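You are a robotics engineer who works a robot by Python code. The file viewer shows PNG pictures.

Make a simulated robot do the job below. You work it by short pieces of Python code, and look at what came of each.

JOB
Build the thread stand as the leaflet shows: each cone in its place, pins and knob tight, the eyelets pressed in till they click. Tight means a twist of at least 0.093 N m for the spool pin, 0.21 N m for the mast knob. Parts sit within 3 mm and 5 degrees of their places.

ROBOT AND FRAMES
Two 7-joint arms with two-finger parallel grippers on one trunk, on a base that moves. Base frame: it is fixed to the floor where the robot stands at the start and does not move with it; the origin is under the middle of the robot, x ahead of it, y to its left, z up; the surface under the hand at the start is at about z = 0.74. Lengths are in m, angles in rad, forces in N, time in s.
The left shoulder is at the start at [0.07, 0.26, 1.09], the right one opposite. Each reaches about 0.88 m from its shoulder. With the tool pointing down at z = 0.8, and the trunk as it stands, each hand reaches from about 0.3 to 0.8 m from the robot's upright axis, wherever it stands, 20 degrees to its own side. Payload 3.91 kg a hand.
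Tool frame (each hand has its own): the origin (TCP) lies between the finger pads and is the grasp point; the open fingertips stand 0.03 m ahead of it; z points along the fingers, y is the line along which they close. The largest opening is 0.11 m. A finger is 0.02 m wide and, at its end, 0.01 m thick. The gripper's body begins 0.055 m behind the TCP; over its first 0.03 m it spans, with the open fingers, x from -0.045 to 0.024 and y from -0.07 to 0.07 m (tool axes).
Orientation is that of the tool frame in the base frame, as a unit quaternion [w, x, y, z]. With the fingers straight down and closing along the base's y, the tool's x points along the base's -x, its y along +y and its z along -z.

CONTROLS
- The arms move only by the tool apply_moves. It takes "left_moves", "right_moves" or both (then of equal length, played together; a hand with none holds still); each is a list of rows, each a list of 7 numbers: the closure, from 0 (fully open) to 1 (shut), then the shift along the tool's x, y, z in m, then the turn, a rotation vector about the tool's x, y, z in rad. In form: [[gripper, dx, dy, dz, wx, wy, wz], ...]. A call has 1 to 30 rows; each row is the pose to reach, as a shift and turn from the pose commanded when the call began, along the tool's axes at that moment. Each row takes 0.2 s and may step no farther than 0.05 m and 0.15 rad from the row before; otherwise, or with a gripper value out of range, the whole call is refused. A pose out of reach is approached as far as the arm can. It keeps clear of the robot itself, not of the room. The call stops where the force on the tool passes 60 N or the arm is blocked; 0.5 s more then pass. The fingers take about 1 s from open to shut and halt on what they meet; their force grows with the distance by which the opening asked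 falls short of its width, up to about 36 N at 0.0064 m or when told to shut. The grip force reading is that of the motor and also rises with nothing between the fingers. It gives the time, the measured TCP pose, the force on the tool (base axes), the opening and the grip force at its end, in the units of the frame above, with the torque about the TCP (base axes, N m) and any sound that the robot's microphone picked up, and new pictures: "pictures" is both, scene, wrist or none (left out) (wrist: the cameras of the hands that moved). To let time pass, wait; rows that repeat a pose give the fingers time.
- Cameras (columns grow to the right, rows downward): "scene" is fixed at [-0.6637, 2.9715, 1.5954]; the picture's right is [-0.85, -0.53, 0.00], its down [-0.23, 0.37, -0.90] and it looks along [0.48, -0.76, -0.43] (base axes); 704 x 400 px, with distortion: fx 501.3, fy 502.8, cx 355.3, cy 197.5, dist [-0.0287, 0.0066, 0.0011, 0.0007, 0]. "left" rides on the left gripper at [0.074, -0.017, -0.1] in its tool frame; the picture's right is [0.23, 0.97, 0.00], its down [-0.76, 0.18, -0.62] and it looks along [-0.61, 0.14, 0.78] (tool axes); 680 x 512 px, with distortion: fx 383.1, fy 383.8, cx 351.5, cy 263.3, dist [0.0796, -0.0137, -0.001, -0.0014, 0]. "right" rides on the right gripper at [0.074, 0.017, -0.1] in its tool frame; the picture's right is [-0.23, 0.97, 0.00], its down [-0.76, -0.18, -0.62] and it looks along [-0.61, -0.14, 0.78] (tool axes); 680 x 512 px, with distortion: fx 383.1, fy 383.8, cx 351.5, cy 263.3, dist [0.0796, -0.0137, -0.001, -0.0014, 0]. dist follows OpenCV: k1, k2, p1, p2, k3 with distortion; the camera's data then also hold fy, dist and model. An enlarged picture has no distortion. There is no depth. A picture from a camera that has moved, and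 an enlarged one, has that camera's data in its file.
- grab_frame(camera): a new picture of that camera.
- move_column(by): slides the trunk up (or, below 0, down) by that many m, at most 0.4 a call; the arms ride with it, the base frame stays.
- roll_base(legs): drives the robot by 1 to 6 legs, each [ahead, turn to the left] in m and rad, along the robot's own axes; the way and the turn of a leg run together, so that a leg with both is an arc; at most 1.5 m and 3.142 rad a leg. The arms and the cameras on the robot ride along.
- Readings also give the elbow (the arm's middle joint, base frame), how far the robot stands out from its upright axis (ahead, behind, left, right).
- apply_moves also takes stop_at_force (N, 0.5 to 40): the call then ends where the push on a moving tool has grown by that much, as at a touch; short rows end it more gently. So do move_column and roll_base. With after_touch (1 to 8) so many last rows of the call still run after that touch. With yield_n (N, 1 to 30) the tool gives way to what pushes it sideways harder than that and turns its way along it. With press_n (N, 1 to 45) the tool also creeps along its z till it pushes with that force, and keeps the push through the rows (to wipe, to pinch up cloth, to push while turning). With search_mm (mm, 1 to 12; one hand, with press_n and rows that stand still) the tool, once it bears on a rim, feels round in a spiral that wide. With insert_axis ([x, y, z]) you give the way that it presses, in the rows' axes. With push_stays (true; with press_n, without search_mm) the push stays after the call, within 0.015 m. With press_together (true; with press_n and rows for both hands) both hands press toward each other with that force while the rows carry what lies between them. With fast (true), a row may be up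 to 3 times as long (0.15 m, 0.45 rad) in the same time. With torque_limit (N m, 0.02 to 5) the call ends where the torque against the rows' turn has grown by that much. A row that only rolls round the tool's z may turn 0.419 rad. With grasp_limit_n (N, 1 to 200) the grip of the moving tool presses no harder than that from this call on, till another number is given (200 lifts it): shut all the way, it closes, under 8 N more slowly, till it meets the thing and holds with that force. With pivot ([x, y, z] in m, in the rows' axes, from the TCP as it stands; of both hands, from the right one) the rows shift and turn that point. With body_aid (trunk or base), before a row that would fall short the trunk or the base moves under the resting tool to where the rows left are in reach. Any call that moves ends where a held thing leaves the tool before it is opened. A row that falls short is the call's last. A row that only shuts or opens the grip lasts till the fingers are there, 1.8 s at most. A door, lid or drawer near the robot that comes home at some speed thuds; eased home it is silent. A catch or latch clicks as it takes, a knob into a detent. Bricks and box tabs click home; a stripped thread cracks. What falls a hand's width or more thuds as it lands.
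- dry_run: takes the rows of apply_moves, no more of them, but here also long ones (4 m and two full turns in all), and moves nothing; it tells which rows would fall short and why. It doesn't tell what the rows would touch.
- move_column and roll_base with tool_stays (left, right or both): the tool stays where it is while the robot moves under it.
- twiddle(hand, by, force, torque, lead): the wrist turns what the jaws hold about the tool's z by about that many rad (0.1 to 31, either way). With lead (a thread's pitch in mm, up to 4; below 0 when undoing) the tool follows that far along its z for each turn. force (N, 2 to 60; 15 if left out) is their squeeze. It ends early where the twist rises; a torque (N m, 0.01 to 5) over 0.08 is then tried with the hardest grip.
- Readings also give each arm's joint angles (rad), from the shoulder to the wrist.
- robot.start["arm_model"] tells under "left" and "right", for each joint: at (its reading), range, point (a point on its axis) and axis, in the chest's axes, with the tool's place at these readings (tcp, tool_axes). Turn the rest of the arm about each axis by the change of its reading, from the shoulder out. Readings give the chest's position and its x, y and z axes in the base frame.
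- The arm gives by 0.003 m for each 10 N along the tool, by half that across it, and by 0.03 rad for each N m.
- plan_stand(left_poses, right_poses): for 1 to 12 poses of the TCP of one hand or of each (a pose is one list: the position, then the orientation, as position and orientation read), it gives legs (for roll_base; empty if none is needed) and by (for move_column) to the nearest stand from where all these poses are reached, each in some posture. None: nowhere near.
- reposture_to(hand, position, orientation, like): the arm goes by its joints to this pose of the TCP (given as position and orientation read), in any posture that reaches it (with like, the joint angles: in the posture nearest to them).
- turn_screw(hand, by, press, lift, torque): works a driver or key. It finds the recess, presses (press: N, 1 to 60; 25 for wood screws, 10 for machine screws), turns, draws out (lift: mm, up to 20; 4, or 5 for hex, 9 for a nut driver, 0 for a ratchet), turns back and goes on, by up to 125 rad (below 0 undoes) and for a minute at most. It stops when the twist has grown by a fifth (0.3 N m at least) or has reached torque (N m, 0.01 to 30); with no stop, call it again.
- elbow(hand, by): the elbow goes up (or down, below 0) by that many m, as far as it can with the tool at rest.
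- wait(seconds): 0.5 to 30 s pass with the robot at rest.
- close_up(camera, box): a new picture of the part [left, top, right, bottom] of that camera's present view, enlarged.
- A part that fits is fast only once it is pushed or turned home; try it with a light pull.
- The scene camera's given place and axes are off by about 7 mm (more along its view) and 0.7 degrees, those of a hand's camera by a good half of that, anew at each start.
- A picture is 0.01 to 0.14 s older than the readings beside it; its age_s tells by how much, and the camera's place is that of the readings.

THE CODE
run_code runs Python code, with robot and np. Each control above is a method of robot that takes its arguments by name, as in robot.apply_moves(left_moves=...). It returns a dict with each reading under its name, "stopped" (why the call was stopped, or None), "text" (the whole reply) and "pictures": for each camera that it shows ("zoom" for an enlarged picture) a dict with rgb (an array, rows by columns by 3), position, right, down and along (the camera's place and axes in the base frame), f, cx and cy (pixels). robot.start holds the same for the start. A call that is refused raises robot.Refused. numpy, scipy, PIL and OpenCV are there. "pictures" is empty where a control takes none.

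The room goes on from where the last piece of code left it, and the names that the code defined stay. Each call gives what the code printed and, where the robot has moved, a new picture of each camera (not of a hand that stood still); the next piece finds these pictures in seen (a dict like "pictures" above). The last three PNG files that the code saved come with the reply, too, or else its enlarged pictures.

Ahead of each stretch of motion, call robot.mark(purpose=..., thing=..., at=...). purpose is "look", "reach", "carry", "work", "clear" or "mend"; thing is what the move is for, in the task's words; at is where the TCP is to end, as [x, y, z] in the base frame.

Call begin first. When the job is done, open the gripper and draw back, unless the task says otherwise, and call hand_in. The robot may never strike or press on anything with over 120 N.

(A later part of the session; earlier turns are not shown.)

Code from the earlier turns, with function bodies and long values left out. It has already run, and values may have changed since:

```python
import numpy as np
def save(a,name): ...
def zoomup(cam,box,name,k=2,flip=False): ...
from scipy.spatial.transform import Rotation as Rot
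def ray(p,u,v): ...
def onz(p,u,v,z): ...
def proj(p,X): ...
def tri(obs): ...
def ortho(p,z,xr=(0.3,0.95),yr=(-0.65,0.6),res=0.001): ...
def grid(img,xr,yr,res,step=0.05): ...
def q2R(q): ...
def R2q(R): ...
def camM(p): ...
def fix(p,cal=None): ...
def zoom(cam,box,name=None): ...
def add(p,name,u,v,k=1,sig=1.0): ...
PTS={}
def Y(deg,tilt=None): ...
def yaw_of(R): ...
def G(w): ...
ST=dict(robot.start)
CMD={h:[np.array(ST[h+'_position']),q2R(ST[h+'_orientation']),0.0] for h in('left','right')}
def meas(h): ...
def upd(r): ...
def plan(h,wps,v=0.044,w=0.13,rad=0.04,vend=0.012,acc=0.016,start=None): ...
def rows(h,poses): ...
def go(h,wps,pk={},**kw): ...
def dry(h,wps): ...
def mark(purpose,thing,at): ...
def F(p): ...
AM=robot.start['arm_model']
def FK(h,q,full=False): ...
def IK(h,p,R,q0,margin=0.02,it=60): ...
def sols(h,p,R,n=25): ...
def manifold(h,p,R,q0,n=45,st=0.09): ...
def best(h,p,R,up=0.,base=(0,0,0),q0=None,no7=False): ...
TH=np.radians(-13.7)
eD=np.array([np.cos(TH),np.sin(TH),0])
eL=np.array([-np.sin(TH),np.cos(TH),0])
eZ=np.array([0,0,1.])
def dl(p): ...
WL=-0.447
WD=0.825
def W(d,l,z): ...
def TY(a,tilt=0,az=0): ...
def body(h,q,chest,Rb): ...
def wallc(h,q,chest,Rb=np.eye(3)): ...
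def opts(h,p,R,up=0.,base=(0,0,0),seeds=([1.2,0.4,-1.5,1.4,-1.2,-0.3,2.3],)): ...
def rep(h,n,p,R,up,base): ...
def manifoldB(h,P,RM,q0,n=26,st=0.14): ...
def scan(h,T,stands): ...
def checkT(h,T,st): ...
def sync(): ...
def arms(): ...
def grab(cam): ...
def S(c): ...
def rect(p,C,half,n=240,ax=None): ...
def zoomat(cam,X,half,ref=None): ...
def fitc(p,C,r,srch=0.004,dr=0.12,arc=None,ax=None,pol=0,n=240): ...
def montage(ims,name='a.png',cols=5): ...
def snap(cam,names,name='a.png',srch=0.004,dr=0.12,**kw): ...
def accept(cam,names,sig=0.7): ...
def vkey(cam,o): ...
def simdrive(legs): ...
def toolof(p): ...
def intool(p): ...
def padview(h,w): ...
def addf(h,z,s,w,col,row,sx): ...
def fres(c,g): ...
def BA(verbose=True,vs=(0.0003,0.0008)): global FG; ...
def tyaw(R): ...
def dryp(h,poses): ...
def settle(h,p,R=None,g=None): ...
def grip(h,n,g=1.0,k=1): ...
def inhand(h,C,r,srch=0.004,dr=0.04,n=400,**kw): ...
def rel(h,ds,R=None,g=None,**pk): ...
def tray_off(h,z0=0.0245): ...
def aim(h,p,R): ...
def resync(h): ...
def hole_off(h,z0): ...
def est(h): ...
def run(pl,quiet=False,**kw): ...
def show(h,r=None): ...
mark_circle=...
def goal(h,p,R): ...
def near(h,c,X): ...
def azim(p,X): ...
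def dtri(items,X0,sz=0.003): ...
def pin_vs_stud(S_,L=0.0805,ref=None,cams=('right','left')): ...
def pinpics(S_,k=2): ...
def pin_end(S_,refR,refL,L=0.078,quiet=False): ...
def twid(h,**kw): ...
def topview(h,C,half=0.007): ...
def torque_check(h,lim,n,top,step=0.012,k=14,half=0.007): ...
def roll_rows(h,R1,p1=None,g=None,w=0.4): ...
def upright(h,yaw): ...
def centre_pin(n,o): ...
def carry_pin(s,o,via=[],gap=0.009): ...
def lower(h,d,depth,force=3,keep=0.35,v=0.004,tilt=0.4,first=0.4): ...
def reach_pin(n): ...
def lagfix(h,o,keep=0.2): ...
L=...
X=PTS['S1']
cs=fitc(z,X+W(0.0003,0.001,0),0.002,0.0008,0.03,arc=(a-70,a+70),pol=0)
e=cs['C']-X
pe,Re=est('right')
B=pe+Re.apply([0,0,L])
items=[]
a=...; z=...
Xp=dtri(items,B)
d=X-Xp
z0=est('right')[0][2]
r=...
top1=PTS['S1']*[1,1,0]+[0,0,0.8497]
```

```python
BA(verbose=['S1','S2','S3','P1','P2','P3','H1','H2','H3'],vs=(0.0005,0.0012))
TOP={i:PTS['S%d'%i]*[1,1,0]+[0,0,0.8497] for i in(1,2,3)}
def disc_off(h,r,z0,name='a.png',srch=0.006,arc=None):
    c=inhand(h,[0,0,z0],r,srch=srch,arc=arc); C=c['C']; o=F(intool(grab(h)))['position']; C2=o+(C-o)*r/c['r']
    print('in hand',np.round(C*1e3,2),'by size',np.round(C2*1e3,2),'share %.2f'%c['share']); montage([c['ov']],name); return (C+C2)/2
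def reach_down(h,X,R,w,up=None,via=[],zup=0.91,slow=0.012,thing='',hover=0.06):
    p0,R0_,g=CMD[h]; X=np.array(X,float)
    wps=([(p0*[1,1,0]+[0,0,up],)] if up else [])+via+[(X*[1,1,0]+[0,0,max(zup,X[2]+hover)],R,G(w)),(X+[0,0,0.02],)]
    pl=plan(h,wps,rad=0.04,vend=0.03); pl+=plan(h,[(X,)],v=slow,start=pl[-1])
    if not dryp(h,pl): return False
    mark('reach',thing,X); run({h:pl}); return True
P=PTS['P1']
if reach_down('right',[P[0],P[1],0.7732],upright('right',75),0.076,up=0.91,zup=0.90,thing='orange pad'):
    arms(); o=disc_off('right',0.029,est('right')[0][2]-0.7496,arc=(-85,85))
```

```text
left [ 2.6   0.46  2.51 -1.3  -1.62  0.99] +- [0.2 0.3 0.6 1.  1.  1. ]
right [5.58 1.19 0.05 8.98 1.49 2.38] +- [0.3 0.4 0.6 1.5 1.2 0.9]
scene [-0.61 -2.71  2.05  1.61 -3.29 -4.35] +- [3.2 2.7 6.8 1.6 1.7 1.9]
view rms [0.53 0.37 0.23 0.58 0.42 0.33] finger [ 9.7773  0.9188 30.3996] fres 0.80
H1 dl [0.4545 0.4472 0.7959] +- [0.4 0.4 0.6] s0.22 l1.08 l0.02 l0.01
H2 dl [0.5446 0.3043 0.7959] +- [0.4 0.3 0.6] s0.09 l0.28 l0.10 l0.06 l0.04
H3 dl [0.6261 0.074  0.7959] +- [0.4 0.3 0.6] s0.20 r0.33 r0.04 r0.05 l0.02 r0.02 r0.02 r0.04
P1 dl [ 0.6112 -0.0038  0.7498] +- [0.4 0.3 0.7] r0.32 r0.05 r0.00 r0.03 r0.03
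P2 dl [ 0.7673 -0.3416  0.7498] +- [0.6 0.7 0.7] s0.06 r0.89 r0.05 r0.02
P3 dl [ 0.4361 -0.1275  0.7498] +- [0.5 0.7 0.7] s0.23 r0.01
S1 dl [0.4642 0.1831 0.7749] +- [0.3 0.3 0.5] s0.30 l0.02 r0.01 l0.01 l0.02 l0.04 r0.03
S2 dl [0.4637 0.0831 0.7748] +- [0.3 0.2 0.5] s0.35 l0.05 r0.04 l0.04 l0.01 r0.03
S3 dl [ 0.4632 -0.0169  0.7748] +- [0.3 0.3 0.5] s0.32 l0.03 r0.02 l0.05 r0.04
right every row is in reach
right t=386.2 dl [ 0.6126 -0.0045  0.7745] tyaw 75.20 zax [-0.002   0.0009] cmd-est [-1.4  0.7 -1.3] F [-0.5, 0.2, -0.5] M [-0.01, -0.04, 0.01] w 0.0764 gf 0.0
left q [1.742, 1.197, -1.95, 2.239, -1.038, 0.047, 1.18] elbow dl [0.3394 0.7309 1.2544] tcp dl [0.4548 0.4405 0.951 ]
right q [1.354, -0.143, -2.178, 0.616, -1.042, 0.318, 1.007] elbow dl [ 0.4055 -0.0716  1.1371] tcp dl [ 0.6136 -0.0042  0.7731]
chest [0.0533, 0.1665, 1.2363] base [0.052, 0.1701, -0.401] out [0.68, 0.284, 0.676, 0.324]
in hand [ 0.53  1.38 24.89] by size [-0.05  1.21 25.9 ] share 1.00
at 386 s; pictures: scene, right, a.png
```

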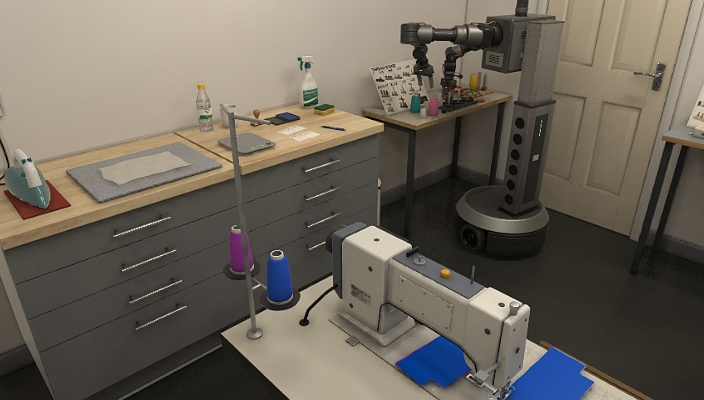

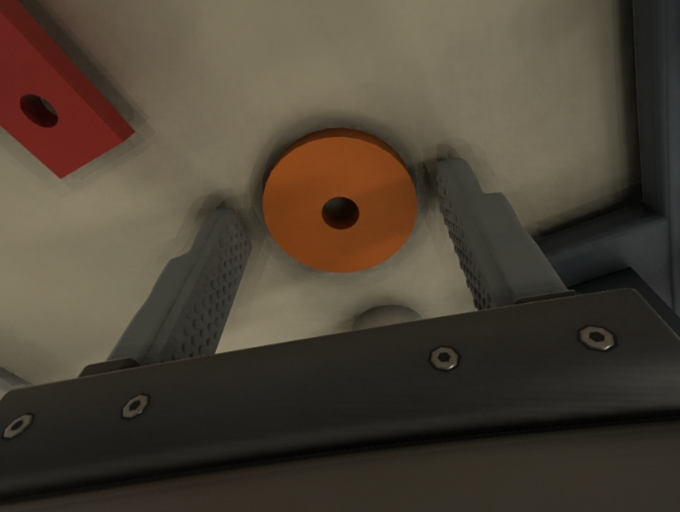

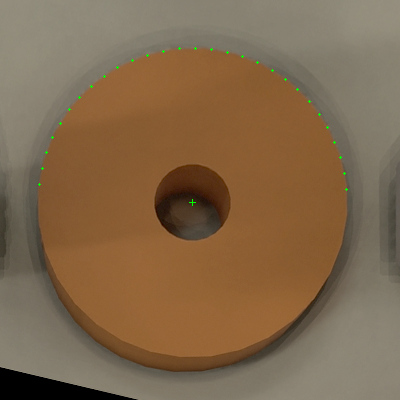

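```python
def carry_over(h,i,off,R,thing,up,via=[],gap=0.008,e0=W(0,0,0)):
    p0=CMD[h][0]; hov=TOP[i]+[0,0,gap]-R.apply(off)+e0
    pl=plan(h,[(p0*[1,1,0]+[0,0,up],)]+via+[(hov+[0,0,0.025],R),(hov,)],rad=0.035)
    if not dryp(h,pl): return None
    mark('carry',thing,hov); run({h:pl}); pe,Re=est(h); d=TOP[i]-pe-Re.apply(off); print('pin - part mm',np.round(dl(d)*1e3,1)); return d
grip('right',12); o=disc_off('right',0.029,0.0252,arc=(-60,60)); off=o*[1,0,1]+[0,0,0.0095]
d=carry_over('right',1,off,upright('right',75),'orange pad',0.91,e0=W(-0.0005,-0.001,0))
```

```text
right t=388.4 dl [ 0.6124 -0.0031  0.7751] tyaw 75.18 zax [-0.0018 -0.0024] cmd-est [-1.2 -0.7 -1.9] F [0.0, -0.5, 0.2] M [0.01, -0.02, -0.01] w 0.0571 gf 10.1
in hand [ 0.26 -0.04 25.2 ] by size [ 0.1  -0.09 25.48] share 1.00
right every row is in reach
right t=391.2 dl [0.4637 0.1825 0.8919] tyaw 75.16 zax [-0.0012  0.0068] cmd-est [-0.  -0.3  0.7] F [0.0, -0.1, -0.4] M [-0.04, -0.01, -0.01] w 0.0571 gf 9.9
pin - part mm [ 0.6  0.6 -7.3]
at 391 s; pictures: scene, right, a.png
```

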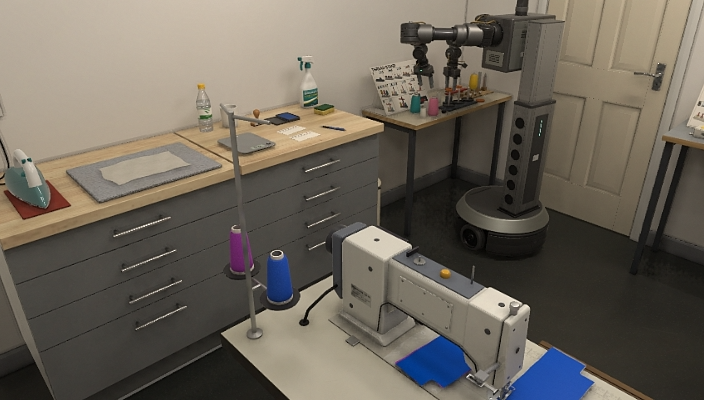

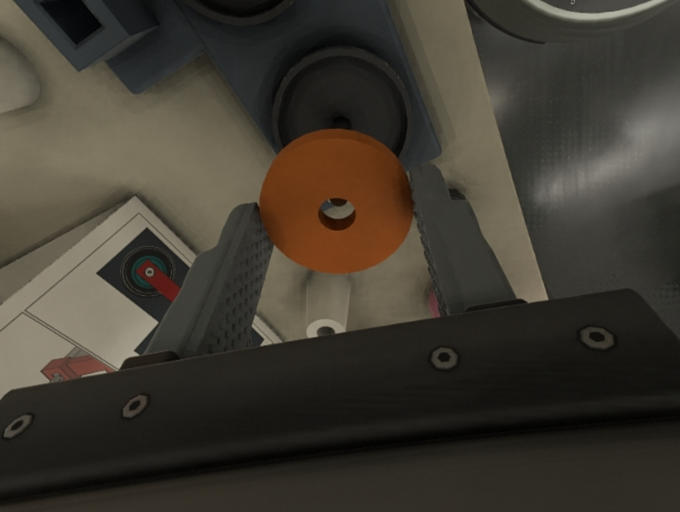

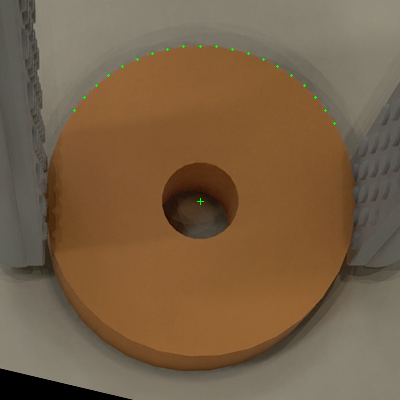

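```python
def slide(h,d,z,force=4,v=0.02,keep=0.6):
    pe,Re=est(h); p0,R0_,g=CMD[h]; dd=(np.array(d)-(1-keep)*(p0-pe))*[1,1,0]; dz=z-(0.5*pe[2]+0.5*p0[2])
    r=run({h:plan(h,[(p0+dd-[0,0,0.004],),(p0+dd+[0,0,dz],)],v=v,rad=0.002,vend=0.008)},stop_at_force=force); return r
mark('carry','orange pad',TOP[1]*[1,1,0]+[0,0,0.803])
r=slide('right',d,0.8025)
```

```text
right t=392.7 dl [0.4643 0.1819 0.8772] tyaw 75.10 zax [-0.0003  0.0087] cmd-est [0. 0. 0.] F [0.6, 0.6, 0.1] M [0.0, -0.03, 0.0] w 0.0571 gf 9.9
    stopped in row 2 (right hand): the force on the tool changed by as much as was asked; the commanded pose now lies on the row's line, as far along as the tool got
at 393 s; pictures: scene, right
```

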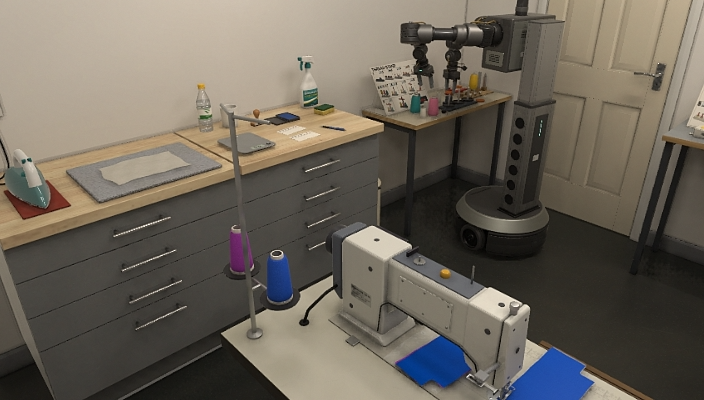

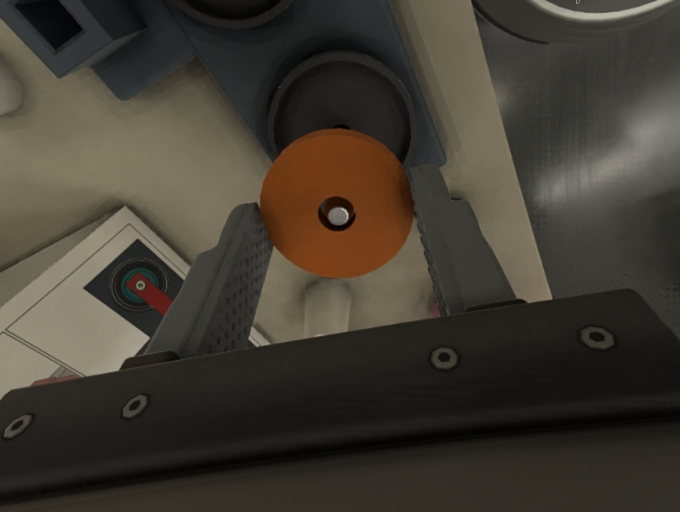

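```python
def top_in(h,i,name='a.png'):
    z=zoomat(h,TOP[i],0.009); c=fitc(z,TOP[i],0.0039,0.003,0.05); o,Xt=near(h,c,TOP[i]); print('pin top in tool',np.round(o*1e3,2),np.round(Xt*1e3,2),c['share']); montage([c['ov']],name); return o
t=top_in('right',1)
c=inhand('right',[0,0,0.025],0.0071,srch=0.003); print(c['C'],c['r'])
dd=est('right')[1].apply([t[0]-c['C'][0],t[1]-c['C'][1],0]); print(dl(dd))
r=slide('right',dd*0.8,0.8025,keep=1,force=5)
```

```text
pin top in tool [-1.81 -0.02 26.91] [-0.86  0.3  27.52] 0.8666666666666667
[-0.0001 -0.0001  0.025 ] 0.007068054413882917
[0.0004 0.0017 0.    ]
right t=396.1 dl [0.4637 0.1845 0.8023] tyaw 75.09 zax [ 0.0049 -0.0001] cmd-est [ 0.9 -1.3  0.2] F [-0.1, -1.9, 0.2] M [-0.05, 0.0, -0.01] w 0.0571 gf 10.1
at 396 s; pictures: scene, right, a.png
```

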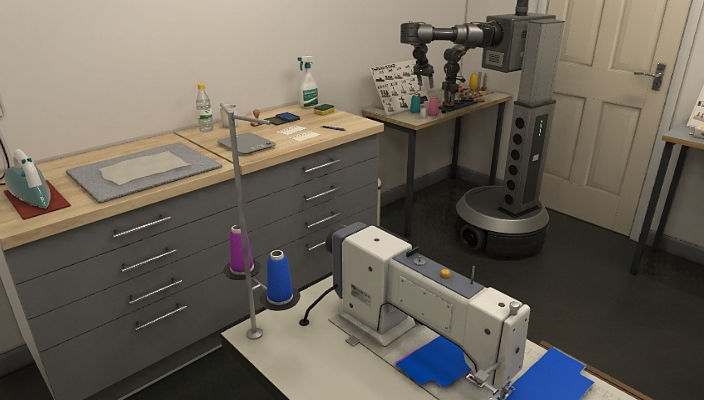

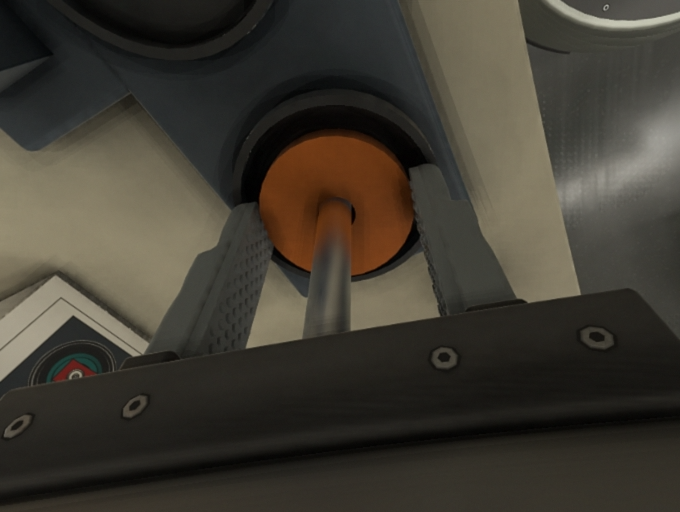

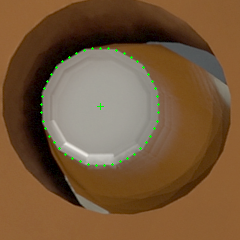

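```python
def release(h,w,thing,at):
    p0,R0_,_=CMD[h]; mark('clear',thing,at); run({h:[(p0,R0_,G(w))]},quiet=True)
P=PTS['P3']
release('right',0.072,'orange pad',CMD['right'][0]+[0,0,0.11])
if reach_down('right',[P[0],P[1],0.7730],upright('right',75),0.076,up=0.915,zup=0.91,thing='orange pad'):
    arms(); o=disc_off('right',0.029,est('right')[0][2]-0.7496,arc=(-85,85))
    if np.hypot(o[0],o[1])<0.004 and o[2]<0.0265:
        grip('right',12); o=disc_off('right',0.029,o[2],arc=(-60,60)); off=o*[1,0,1]+[0,0,0.0095]
        d=carry_over('right',3,off,upright('right',75),'orange pad',0.915,gap=0.004)
        zz=zoomat('right',TOP[3],0.012); back=mark_circle(zz,TOP[3],0.0039,'b.png',k=2,half=150)
```

```text
right every row is in reach
right t=400.3 dl [ 0.4365 -0.1288  0.7715] tyaw 74.74 zax [-0.0053  0.0071] cmd-est [-0.4  1.3  1.5] F [-0.1, 1.2, 0.1] M [-0.02, -0.04, -0.04] w 0.0761 gf 0.1
left q [1.728, 1.197, -1.944, 2.236, -1.037, 0.042, 1.175] elbow dl [0.3408 0.7259 1.2529] tcp dl [0.4548 0.4405 0.951 ]
right q [1.44, 0.476, -2.155, 1.707, -0.941, -0.19, 1.306] elbow dl [ 0.353  -0.296   1.1777] tcp dl [ 0.4366 -0.1279  0.7716]
chest [0.0524, 0.1672, 1.2395] base [0.0519, 0.1701, -0.401] out [0.542, 0.284, 0.676, 0.49]
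in hand [-0.25  2.09 21.94] by size [-1.    1.88 23.21] share 1.00
right t=402.2 dl [ 0.4367 -0.1283  0.7716] tyaw 74.74 zax [-0.0059  0.0064] cmd-est [-0.5  0.8  1.4] F [-0.4, 0.2, 0.1] M [0.04, 0.01, 0.0] w 0.0555 gf 10.0
in hand [-0.11 -0.04 22.57] by size [-0.27 -0.09 22.86] share 1.00
right every row is in reach
right t=404.4 dl [ 0.4642 -0.0158  0.8865] tyaw 75.11 zax [ 0.0023 -0.002 ] cmd-est [-1.1 -1.2 -0.6] F [0.7, 0.5, 0.1] M [-0.01, -0.02, 0.0] w 0.0555 gf 9.8
pin - part mm [-1.1 -1.3 -4.6]
at 404 s; pictures: scene, right, a.png, b.png
```

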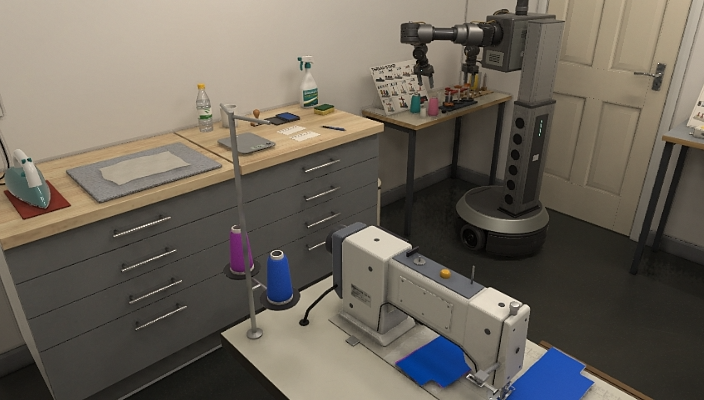

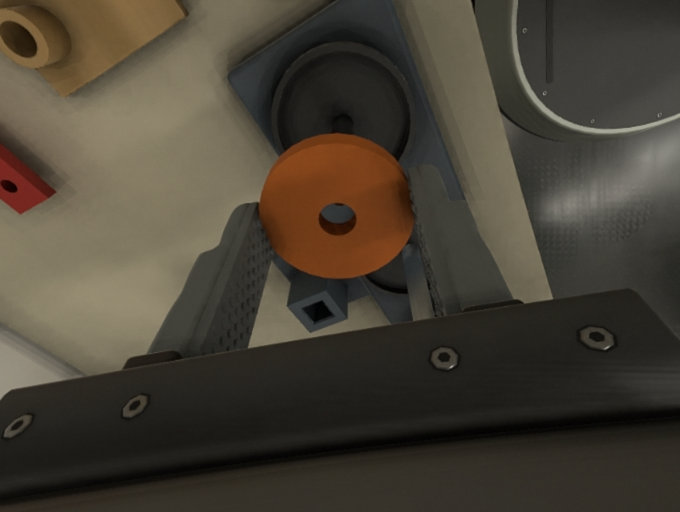

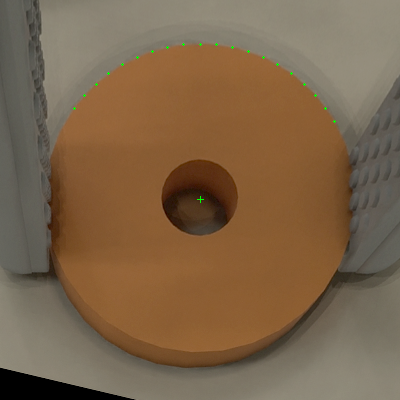

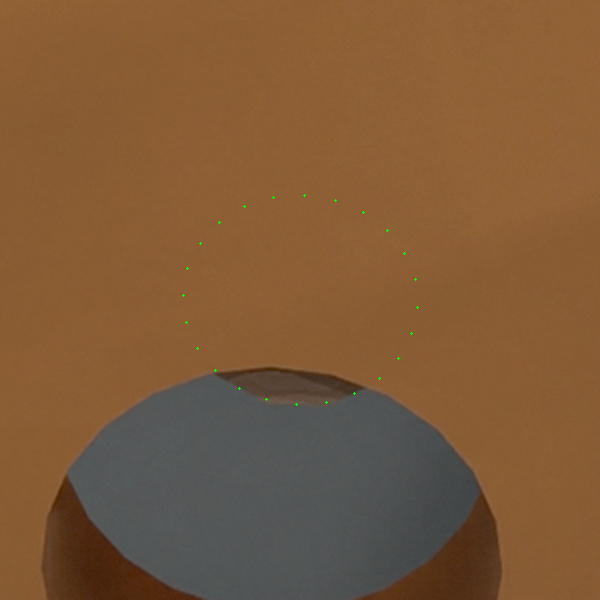

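```python
mark('carry','orange pad',TOP[3]*[1,1,0]+[0,0,0.803])
r=slide('right',d,0.8025,keep=0.5,force=5)
```

```text
right t=405.9 dl [ 0.4632 -0.0162  0.8712] tyaw 75.19 zax [ 0.0024 -0.0026] cmd-est [0. 0. 0.] F [-0.6, -0.4, -0.4] M [0.0, 0.03, 0.0] w 0.0555 gf 9.5
    stopped in row 2 (right hand): the force on the tool changed by as much as was asked; the commanded pose now lies on the row's line, as far along as the tool got
at 406 s; pictures: scene, right
```

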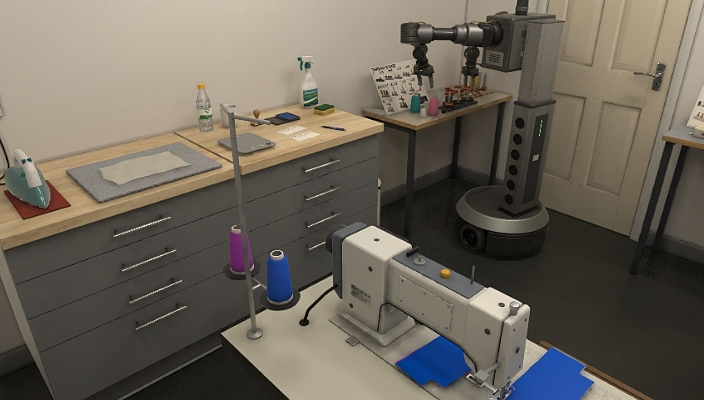

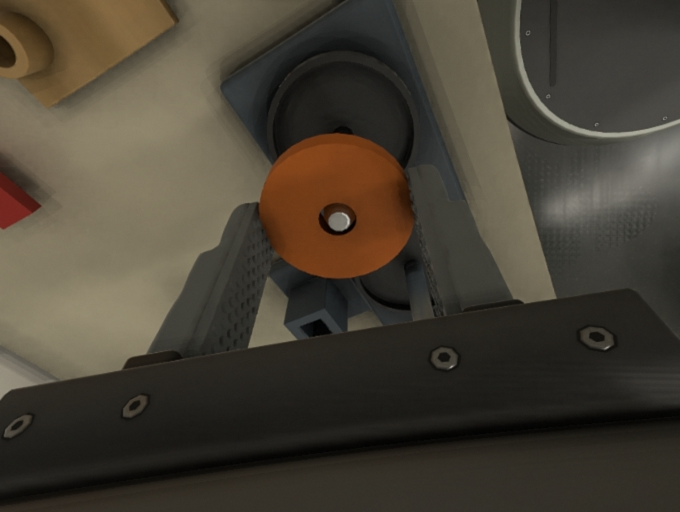

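```python
t=top_in('right',3)
c=inhand('right',[0,0,0.0227],0.0071,srch=0.003); print(c['C'],c['r'])
dd=est('right')[1].apply([t[0]-c['C'][0],t[1]-c['C'][1],0]); print(dl(dd))
r=slide('right',dd*0.7,0.8025,keep=1,force=7)
```

```text
pin top in tool [-0.56  0.74 20.95] [ 0.63 -0.16 21.49] 0.8
[-0.0006  0.0001  0.0227] 0.007102753576502964
[-0.0007  0.0001 -0.    ]
right t=409.5 dl [ 0.4615 -0.0165  0.8014] tyaw 75.15 zax [ 0.0005 -0.0005] cmd-est [0. 0. 0.] F [-0.1, -1.4, 2.4] M [0.0, 0.06, 0.02] w 0.0555 gf 10.1
    stopped in row 5 (right hand): the force on the tool changed by as much as was asked; the commanded pose now lies on the row's line, as far along as the tool got
at 410 s; pictures: scene, right, a.png
```

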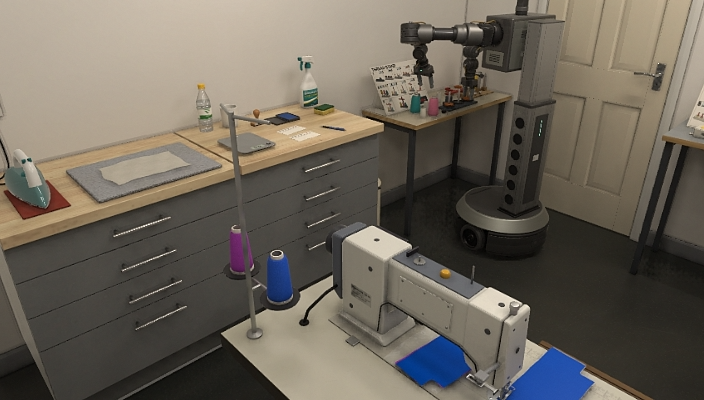

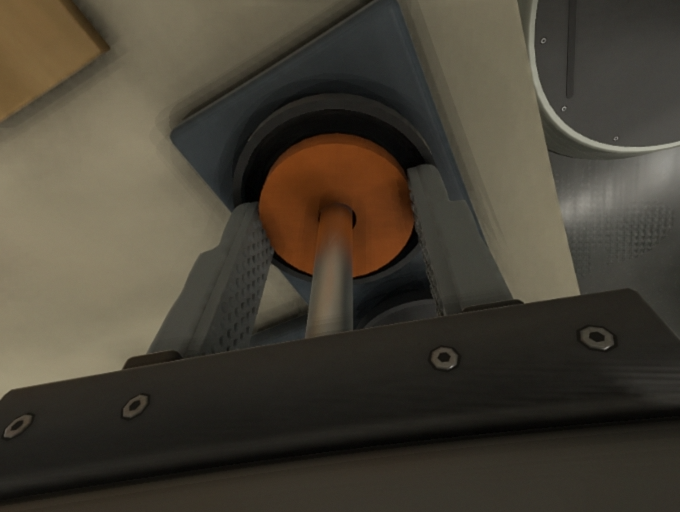

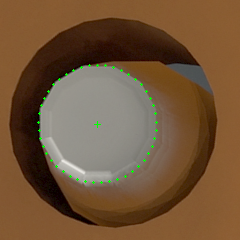

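```python
def TT(a,tau):
    """table yaw a, then pitched by tau about the closing axis so that the fingers point forward (away from the camera side)"""
    return TY(a)*Rot.from_rotvec([0,-np.radians(tau),0])
print(dl(TT(0,20).apply([0,0,1])))
def boxpts(x,y,z,n=(4,8,3)):
    g=np.array(np.meshgrid(np.linspace(*x,n[0]),np.linspace(*y,n[1]),np.linspace(*z,n[2]))).reshape(3,-1).T; return g
def handpts(h,w):
    s=1 if h=='right' else -1; P=[boxpts((-.045,.024),(-.07,.07),(-.055,-.085),(6,12,3)),boxpts((-.045,.03),(-.07,.07),(-.085,-.115),(6,12,2))]
    for k in(1,-1):
        P+=[boxpts((-.01,.01),(k*w/2,k*(w/2+.01)),(.03,.002),(3,2,4)),boxpts((-.011,.011),(k*w/2,k*(w/2+.017)),(.002,-.055),(3,2,6))]
    nm=['body']*(len(P[0])+len(P[1]))+['finger']*sum(len(p) for p in P[2:]); P=np.vstack(P); r=np.zeros(len(P))
    ex=[([.078,.018*s,-.108],.021,'cam'),([.05,.012*s,-.13],.012,'cam'),([0,0,-.135],.04,'flange'),([0,0,-.19],.062,'wrist')]
    return np.vstack([P,[e[0] for e in ex]]),np.concatenate([r,[e[1] for e in ex]]),np.array(nm+[e[2] for e in ex])
def cyl(c,r0,r1,z0,z1):
    def f(X):
        rr=r0+(r1-r0)*np.clip((X[:,2]-z0)/(z1-z0),0,1); a=np.hypot(X[:,0]-c[0],X[:,1]-c[1])-rr; b=np.maximum(X[:,2]-z1,z0-X[:,2])
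        return np.where((a>0)&(b>0),np.hypot(a,b),np.maximum(a,b))
    return f
def boxo(lo,hi):
    def f(X):
        q=np.maximum(np.array(lo)-X,X-np.array(hi)); return np.linalg.norm(np.maximum(q,0),axis=1)+np.minimum(q.max(1),0)
    return f
def leaflet(X):
    s,c=np.sin(np.radians(29.5)),np.cos(np.radians(29.5)); u=(X[:,0]-0.617)*s+(X[:,2]-0.74)*c; n=-(X[:,0]-0.617)*c+(X[:,2]-0.74)*s
    return boxo((0,0.161,-0.004),(0.31,0.585,0))(np.stack([u,X[:,1],n],1))
def cone(c,z0=0.74): 
    a=cyl(c,.033,.026,z0,z0+.108); b=cyl(c,.014,.014,z0,z0+.116); return lambda X:np.minimum(a(X),b(X))
OBST={'back':lambda X:WD-X[:,0],'rwall':lambda X:X[:,1]-WL,'table':lambda X:np.where(X[:,0]>0.37,X[:,2]-0.74,1),'leaflet':leaflet,'stay':boxo((0.66,0.162,0.74),(0.82,0.58,0.78)),
 'yel':cone((.6605,-.372)),'teal':cone((.5535,.399)),'pink':cone((.4435,.366)),'M1':boxo((.568,-.31,.74),(.588,-.287,.885)),'M2':boxo((.567,-.375,.74),(.587,-.345,.875)),
 'redarm':boxo((.65,-.292,.74),(.68,-.06,.762)),'hub':boxo((.68,-.191,.74),(.755,-.161,.769)),'sleeve':boxo((.752,.105,.74),(.782,.136,.812)),'socket':boxo((.522,.066,.74),(.556,.1,.797)),
 'H1':cyl((.4545,.447),.02,.015,.74,.796),'H2':cyl((.5446,.304),.02,.015,.74,.796),'H3':cyl((.626,.074),.02,.015,.74,.796)}
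for i in(1,2,3): OBST['pin%d'%i]=cyl(dl(TOP[i])[:2],.006,.006,.74,.85)
MDL=np.stack([eD,eL,eZ])
def clear(h,p,R,w,skip=(),q=None,base=None,top=3):
    P,r,nm=handpts(h,w); X=(R.apply(P)+p)
    if q is not None:
        Xa,ra=body(h,q,*base); X=np.vstack([X,Xa[:6]]); r=np.concatenate([r,ra[:6]]); nm=np.concatenate([nm,['shoulder','upper','elbow','fore','j5','j6']])
    X=X@MDL.T; out=[]
    for n,f in OBST.items():
        if n in skip: continue
        d=f(X)-r; i=d.argmin(); out.append((round(float(d[i])*1000),n,str(nm[i])))
    return sorted(out)[:top]
def chest_now(fwd=0,turn=0,up=0):
    x,y,th=ST['robot x, y, heading']; c=np.array(ST['chest position'])+[fwd*np.cos(th),fwd*np.sin(th),up]; return c,Rot.from_euler('z',th+turn).as_matrix()
def posture(h,p,R,base):
    ch,Rb=base; Q,_,ok=manifoldB(h,(Rb.T@(p-ch))[None],(Rb.T@R.as_matrix())[None],[1.5,0.3,-2.0,1.3,-1.1,0.1,1.8],n=30,st=0.05)
    if not ok[0]: return None,-9
    Q=Q[0]; Q[:,6]=(Q[:,6]+np.pi)%(2*np.pi)-np.pi; lo,hi=np.array(AM[h]['range']).T; m=np.minimum(Q-lo,hi-Q); c=(1/np.maximum(m+[0,0,0,0,0.05,0,0.1],1e-3)**2).sum(1); i=c.argmin(); return Q[i],m[i].min()
q,m=posture('right',*est('right'),chest_now()); print(q,ST['right_joint angles'])
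P=PTS['P2']
def tipat(X,R,x=0.0): return np.array(X)-R.apply([x,0,0.03])
for fwd in(0.1,0.15,0.2):
  for a,tau in[(0,12),(-10,15),(-15,20),(-20,20),(-10,25)]:
    R=TT(a,tau); p=tipat([P[0],P[1],0.745],R,0.004); b=chest_now(fwd); q,m=posture('right',p,R,b)
    print(fwd,a,tau,'margin %.2f'%m,None if q is None else np.round(q,2),clear('right',p,R,0.074,('table',),q,b,4))
```

```text
[ 0.342  -0.     -0.9397]
[ 1.458   0.2191 -2.0652  1.6471 -1.0609 -0.148   1.5147] [1.463, 0.215, -2.077, 1.644, -1.049, -0.143, 1.515]
0.1 0 12 margin -0.36 [ 1.25  0.21 -2.93  0.23 -0.07  0.83  2.64] [(7, 'yel', 'cam'), (27, 'back', 'body'), (35, 'rwall', 'body'), (58, 'M1', 'cam')]
0.1 -10 15 margin 0.07 [ 1.26  0.21 -2.5   0.26 -0.54  0.62  2.28] [(19, 'yel', 'body'), (21, 'back', 'body'), (32, 'rwall', 'body'), (56, 'M1', 'cam')]
0.1 -15 20 margin 0.45 [ 1.27  0.34 -1.99  0.48 -0.73  0.16  2.02] [(5, 'yel', 'body'), (23, 'back', 'body'), (33, 'rwall', 'body'), (50, 'M1', 'cam')]
0.1 -20 20 margin 0.43 [ 1.27  0.33 -1.98  0.47 -0.76  0.13  2.1 ] [(0, 'yel', 'body'), (18, 'back', 'body'), (34, 'rwall', 'body'), (55, 'M1', 'cam')]
0.1 -10 25 margin 0.62 [ 1.17  0.48 -1.55  0.66 -0.75 -0.15  1.69] [(1, 'yel', 'body'), (35, 'rwall', 'body'), (37, 'back', 'finger'), (38, 'M1', 'cam')]
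0.15 0 12 margin 0.57 [ 1.28  0.45 -1.86  0.65 -0.9   0.13  1.72] [(7, 'yel', 'cam'), (27, 'back', 'body'), (35, 'rwall', 'body'), (58, 'M1', 'cam')]
0.15 -10 15 margin 0.57 [ 1.25  0.52 -1.73  0.78 -0.9  -0.06  1.87] [(19, 'yel', 'body'), (21, 'back', 'body'), (32, 'rwall', 'body'), (56, 'M1', 'cam')]
0.15 -15 20 margin 0.59 [ 1.16  0.59 -1.54  0.93 -0.88 -0.28  1.9 ] [(5, 'yel', 'body'), (15, 'rwall', 'elbow'), (23, 'back', 'body'), (50, 'M1', 'cam')]
0.15 -20 20 margin 0.57 [ 1.16  0.58 -1.53  0.93 -0.89 -0.32  1.99] [(0, 'yel', 'body'), (18, 'back', 'body'), (18, 'rwall', 'elbow'), (55, 'M1', 'cam')]
0.15 -10 25 margin 0.67 [ 1.08  0.66 -1.41  1.05 -0.79 -0.36  1.76] [(-4, 'rwall', 'elbow'), (1, 'yel', 'body'), (37, 'back', 'finger'), (38, 'M1', 'cam')]
0.2 0 12 margin 0.56 [ 1.27  0.65 -1.78  1.06 -0.91 -0.08  1.83] [(-11, 'rwall', 'elbow'), (7, 'yel', 'cam'), (27, 'back', 'body'), (58, 'M1', 'cam')]
0.2 -10 15 margin 0.56 [ 1.23  0.68 -1.7   1.14 -0.9  -0.21  2.  ] [(-20, 'rwall', 'elbow'), (19, 'yel', 'body'), (21, 'back', 'body'), (56, 'M1', 'cam')]
0.2 -15 20 margin 0.59 [ 1.14  0.73 -1.56  1.24 -0.88 -0.38  2.04] [(-32, 'rwall', 'elbow'), (5, 'yel', 'body'), (23, 'back', 'body'), (50, 'M1', 'cam')]
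0.2 -20 20 margin 0.56 [ 1.14  0.72 -1.56  1.23 -0.9  -0.42  2.14] [(-28, 'rwall', 'elbow'), (0, 'yel', 'body'), (18, 'back', 'body'), (55, 'M1', 'cam')]
0.2 -10 25 margin 0.66 [ 1.    0.79 -1.38  1.31 -0.81 -0.48  1.84] [(-44, 'rwall', 'elbow'), (1, 'yel', 'body'), (37, 'back', 'finger'), (38, 'M1', 'cam')]
at 410 s; pictures: none, as the robot has not moved
```

```python
def pathcheck(h,poses,base=None,skip=(),every=1,show_=4):
    base=base or chest_now(); worst={}; mm=9
    for p,R,g in poses[::-1][::every][::-1]:
        q,m=posture(h,p,R,base); mm=min(mm,m)
        for d,n,part in clear(h,p,R,0.11*(1-g),skip,q,base,20):
            if n not in worst or d<worst[n][0]: worst[n]=(d,n,part,np.round(dl(p),2).tolist())
    print('min joint margin %.2f'%mm,sorted(worst.values())[:show_]); return min(v[0] for v in worst.values())
fwd=0.14; b=chest_now(fwd); shift=b[0]-chest_now()[0]
RP2=TT(-8,13); gp=tipat([P[0],P[1],0.7448],RP2,0.003); print(dl(gp))
p0,R0_,g=CMD['right']; pre=W(0.57,-0.10,0.92); Rpre=TT(15,8)
pl0=plan('right',[(p0+[0,0,0.002],None,G(0.072)),(p0*[1,1,0]+[0,0,0.91],),(pre,Rpre,G(0.074))],rad=0.03)
pathcheck('right',pl0,skip=('pin3',))
st=(pre+shift,Rpre,G(0.074)); print(dl(st[0]))
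pl1=plan('right',[(W(0.755,-0.26,0.85),RP2),(gp+[0,0,0.06],),(gp,)],start=st,rad=0.04)
pathcheck('right',[st]+pl1,b,skip=('table',))
pe,Re=est('left'); print(clear('left',pe+shift,Re,0.07,(),ST['left_joint angles'],b))
```

```text
[ 0.7635 -0.341   0.7747]
min joint margin 0.39 [(53, 'table', 'finger', [0.46, -0.02, 0.82]), (54, 'pin2', 'body', [0.46, -0.02, 0.82]), (85, 'socket', 'finger', [0.46, -0.02, 0.82]), (103, 'rwall', 'elbow', [0.57, -0.1, 0.92])]
[ 0.7082 -0.1226  0.92  ]
min joint margin 0.41 [(19, 'yel', 'cam', [0.76, -0.34, 0.77]), (21, 'back', 'body', [0.76, -0.34, 0.83]), (32, 'rwall', 'body', [0.76, -0.34, 0.8]), (58, 'M1', 'cam', [0.76, -0.34, 0.8])]
[(64, 'teal', 'finger'), (71, 'leaflet', 'finger'), (114, 'pink', 'finger')]
at 410 s; pictures: none, as the robot has not moved
```

```python
p0,R0_,g=CMD['right']; mark('clear','orange pad',p0+[0,0,0.11])
run({'right':[(p0+[0,0,0.001],R0_,G(0.072))]},quiet=True)
Rfix=upright('right',75)*TY(75).inv()
pl0=plan('right',[(p0*[1,1,0]+[0,0,0.91],),(pre,Rfix*Rpre,G(0.074))],rad=0.03)
if dryp('right',pl0):
    mark('reach','orange pad',gp); run({'right':pl0})
    def roll(legs,**kw):
        old={h:(est(h),CMD[h]) for h in CMD}; th0=np.arctan2(*np.array(ST['chest axes'])[[1,0],0]); r=upd(robot.roll_base(legs=legs,**kw))
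        for h in CMD: resync(h)
        b=ST['robot x, y, heading']; print('base',dl(np.array([b[0],b[1],0])),np.degrees(b[2]-TH),r['stopped']); return r
    roll([[0.14,0]]); show('right'); show('left'); arms()
    snap('right',['P2','A1','A2'],'a.png')
```

```text
right every row is in reach
right t=413.4 dl [ 0.5715 -0.1006  0.9206] tyaw 14.99 zax [0.1369 0.0341] cmd-est [-1.5  0.6 -0.6] F [-0.3, -0.4, -0.1] M [0.01, 0.0, 0.01] w 0.0735 gf 0.1
base [0.1496 0.1539 0.    ] -9.390199143772177 None
right t=414.9 dl [ 0.7088 -0.1215  0.9225] tyaw 15.23 zax [0.1384 0.0342] cmd-est [0. 0. 0.] F [0.1, 0.1, 0.3] M [-0.03, -0.02, -0.04] w 0.0735 gf 0.1
left t=414.9 dl [0.5908 0.4194 0.9515] tyaw -89.81 zax [ 0.0023 -0.341 ] cmd-est [0. 0. 0.] F [0.0, 0.5, 0.0] M [-0.01, -0.01, 0.01] w 0.0702 gf 0.1
left q [1.73, 1.197, -1.943, 2.236, -1.038, 0.044, 1.176] elbow dl [0.4792 0.707  1.2557] tcp dl [0.5901 0.4212 0.9517]
right q [1.623, 0.394, -1.881, 1.492, -1.175, -0.021, 2.248] elbow dl [ 0.5158 -0.2924  1.2492] tcp dl [ 0.7087 -0.1229  0.9214]
chest [0.1806, 0.1126, 1.2393] base [0.1818, 0.1141, -0.403] out [0.634, 0.284, 0.676, 0.456]
right P2 dl [ 0.7683 -0.3416  0.7498] diff mm [ 1.   -0.07] r 28.91 rms 0.03 share 0.60
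at 415 s; pictures: scene, right, left, a.png
```

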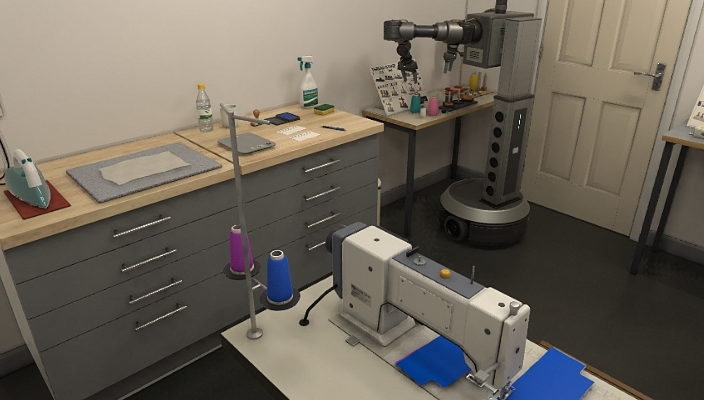

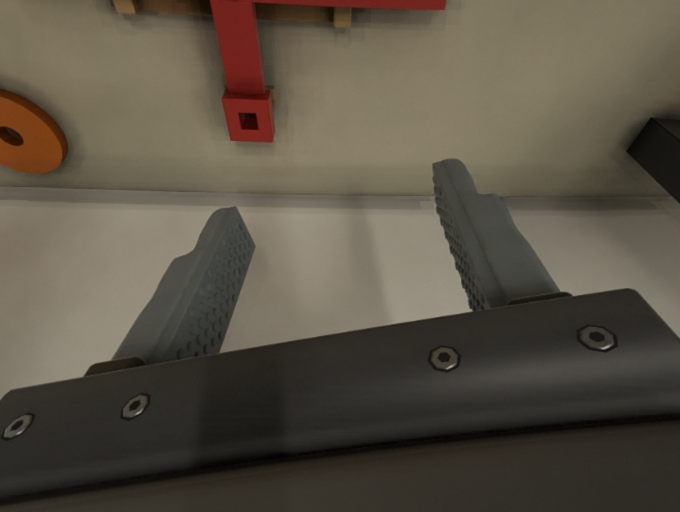

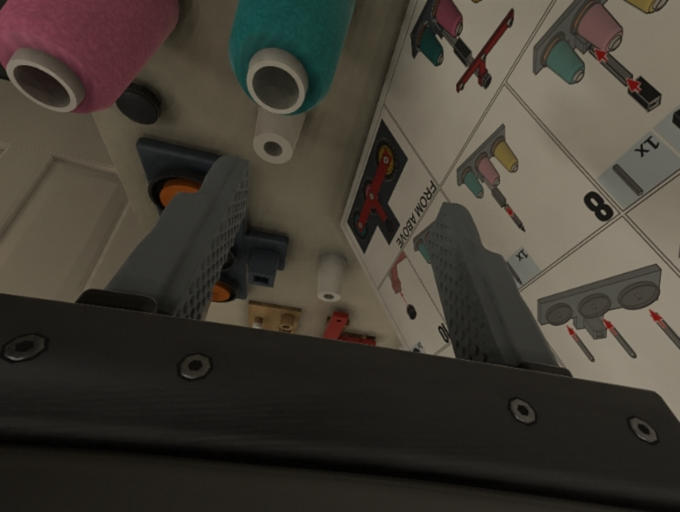

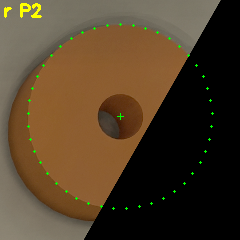

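```python
p=S('right'); print('table back edge',[dl(onz(F(p),u,v,0.74))[:2] for u,v in[(100,189),(330,196),(600,198)]],'wall foot?',[dl(onz(F(p),u,v,0.74))[:2] for u,v in[(100,200),(330,207),(600,210)]])
zhub=zoom('right',[195,75,305,158],'b.png')
pl1=plan('right',[(W(0.752,-0.26,0.85),RP2),(gp+[0,0,0.065],),(gp+[0,0,0.035],)],rad=0.04,v=0.03)
if pathcheck('right',pl1,skip=('table',))>12 and dryp('right',pl1+plan('right',[(gp,)],start=pl1[-1])):
    mark('reach','orange pad',gp); run({'right':pl1}); arms(); snap('right',['P2','yel'],'a.png')
```

```text
table back edge [array([ 0.8168, -0.3095]), array([ 0.819 , -0.1243]), array([0.8199, 0.111 ])] wall foot? [array([ 0.8278, -0.3141]), array([ 0.8307, -0.1244]), array([0.8329, 0.1177])]
min joint margin 0.42 [(21, 'back', 'body', [0.76, -0.34, 0.84]), (32, 'rwall', 'elbow', [0.76, -0.31, 0.84]), (37, 'yel', 'body', [0.76, -0.34, 0.81]), (57, 'hub', 'finger', [0.75, -0.26, 0.85])]
right every row is in reach
right t=417.4 dl [ 0.7644 -0.3416  0.8081] tyaw -8.01 zax [ 0.2184 -0.031 ] cmd-est [-0.8  0.6  1.6] F [-0.4, -0.1, -0.7] M [0.01, 0.0, -0.01] w 0.0735 gf 0.1
left q [1.724, 1.196, -1.946, 2.234, -1.033, 0.038, 1.173] elbow dl [0.4795 0.7067 1.2529] tcp dl [0.593  0.4179 0.9497]
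right q [1.375, 0.475, -1.958, 0.763, -0.897, 0.129, 1.955] elbow dl [ 0.4927 -0.3206  1.1591] tcp dl [ 0.7652 -0.3414  0.8068]
chest [0.1822, 0.1117, 1.2433] base [0.1818, 0.1142, -0.403] out [0.717, 0.284, 0.676, 0.48]
right P2 dl [ 0.7664 -0.3413  0.7498] diff mm [-0.9   0.23] r 28.87 rms 0.04 share 0.96
at 417 s; pictures: scene, right, b.png, a.png
```

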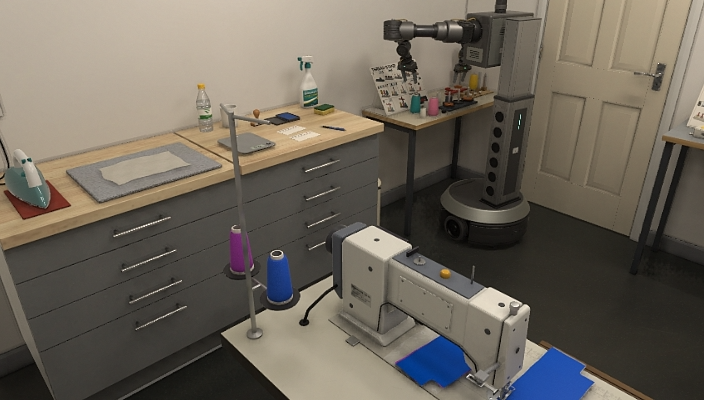

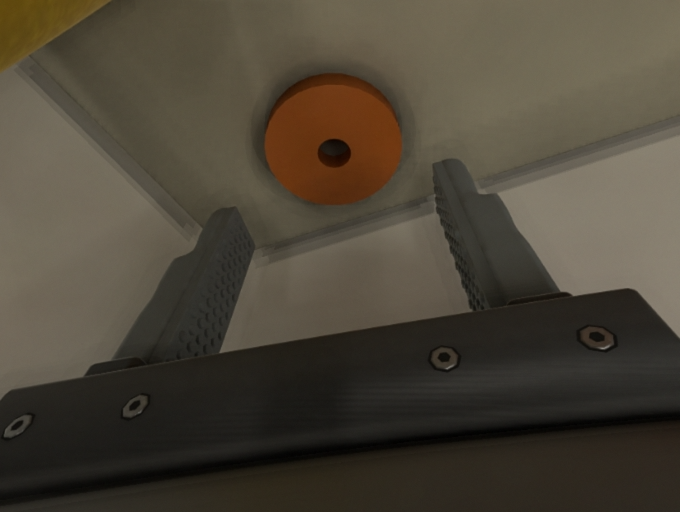

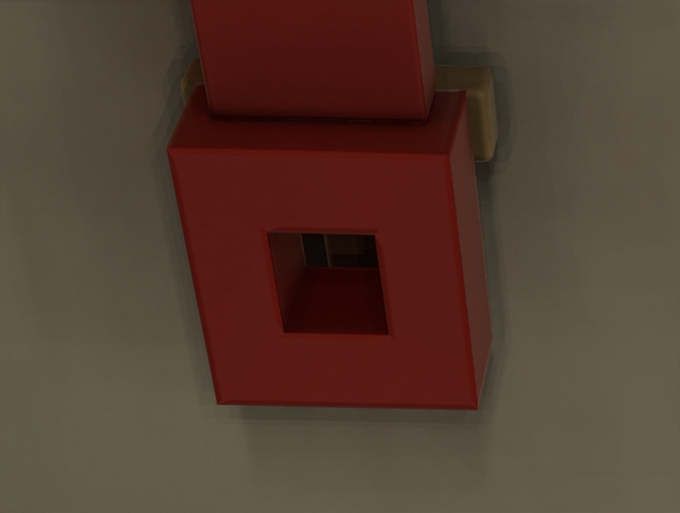

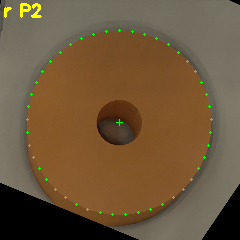

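```python
p0,R0_,g=CMD['right']
r=run({'right':plan('right',[(p0*[1,1,0]+W(-0.001,0,0)+[0,0,0.7753],)],v=0.012)},stop_at_force=4)
def flat_in(h,X,r,srch=0.005,arc=None,name='a.png',n=400,dr=0.03):
    """a level circle near the world point X, given back in the tool frame"""
    z=zoomat(h,X,r*1.15+srch); c=fitc(z,X,r,srch,dr,arc=arc,n=n); o,Xt=near(h,c,X); pt,Rt=toolof(z); oc=F(z)['position']
    bysize=Rt.T@(oc+(c['C']-oc)*r/c['r']-pt); print('in tool',np.round(o*1e3,1),'by size',np.round(bysize*1e3,1),'share %.2f'%c['share']); montage([c['ov']],name); return (o+bysize)/2
o=flat_in('right',PTS['P2'],0.029)
if not r['stopped'] and abs(o[1])<0.004:
    grip('right',14); o=flat_in('right',PTS['P2'],0.029)
```

```text
right t=419.1 dl [ 0.7639 -0.3407  0.7749] tyaw -7.94 zax [ 0.2181 -0.0324] cmd-est [-1.3 -0.4  0.4] F [-0.8, 0.2, 0.0] M [0.0, 0.01, 0.01] w 0.0735 gf 0.1
in tool [ 1.6 -1.7 24.8] by size [ 1.3 -1.8 25.5] share 0.99
right t=420.5 dl [ 0.7644 -0.341   0.7747] tyaw -7.98 zax [ 0.2171 -0.0331] cmd-est [-1.8 -0.1  0.6] F [-0.8, -0.3, 1.0] M [-0.01, 0.01, 0.01] w 0.0575 gf 12.5
in tool [ 1.8 -0.1 24.6] by size [ 1.6 -0.1 25.1] share 0.91
at 421 s; pictures: scene, right, a.png
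```

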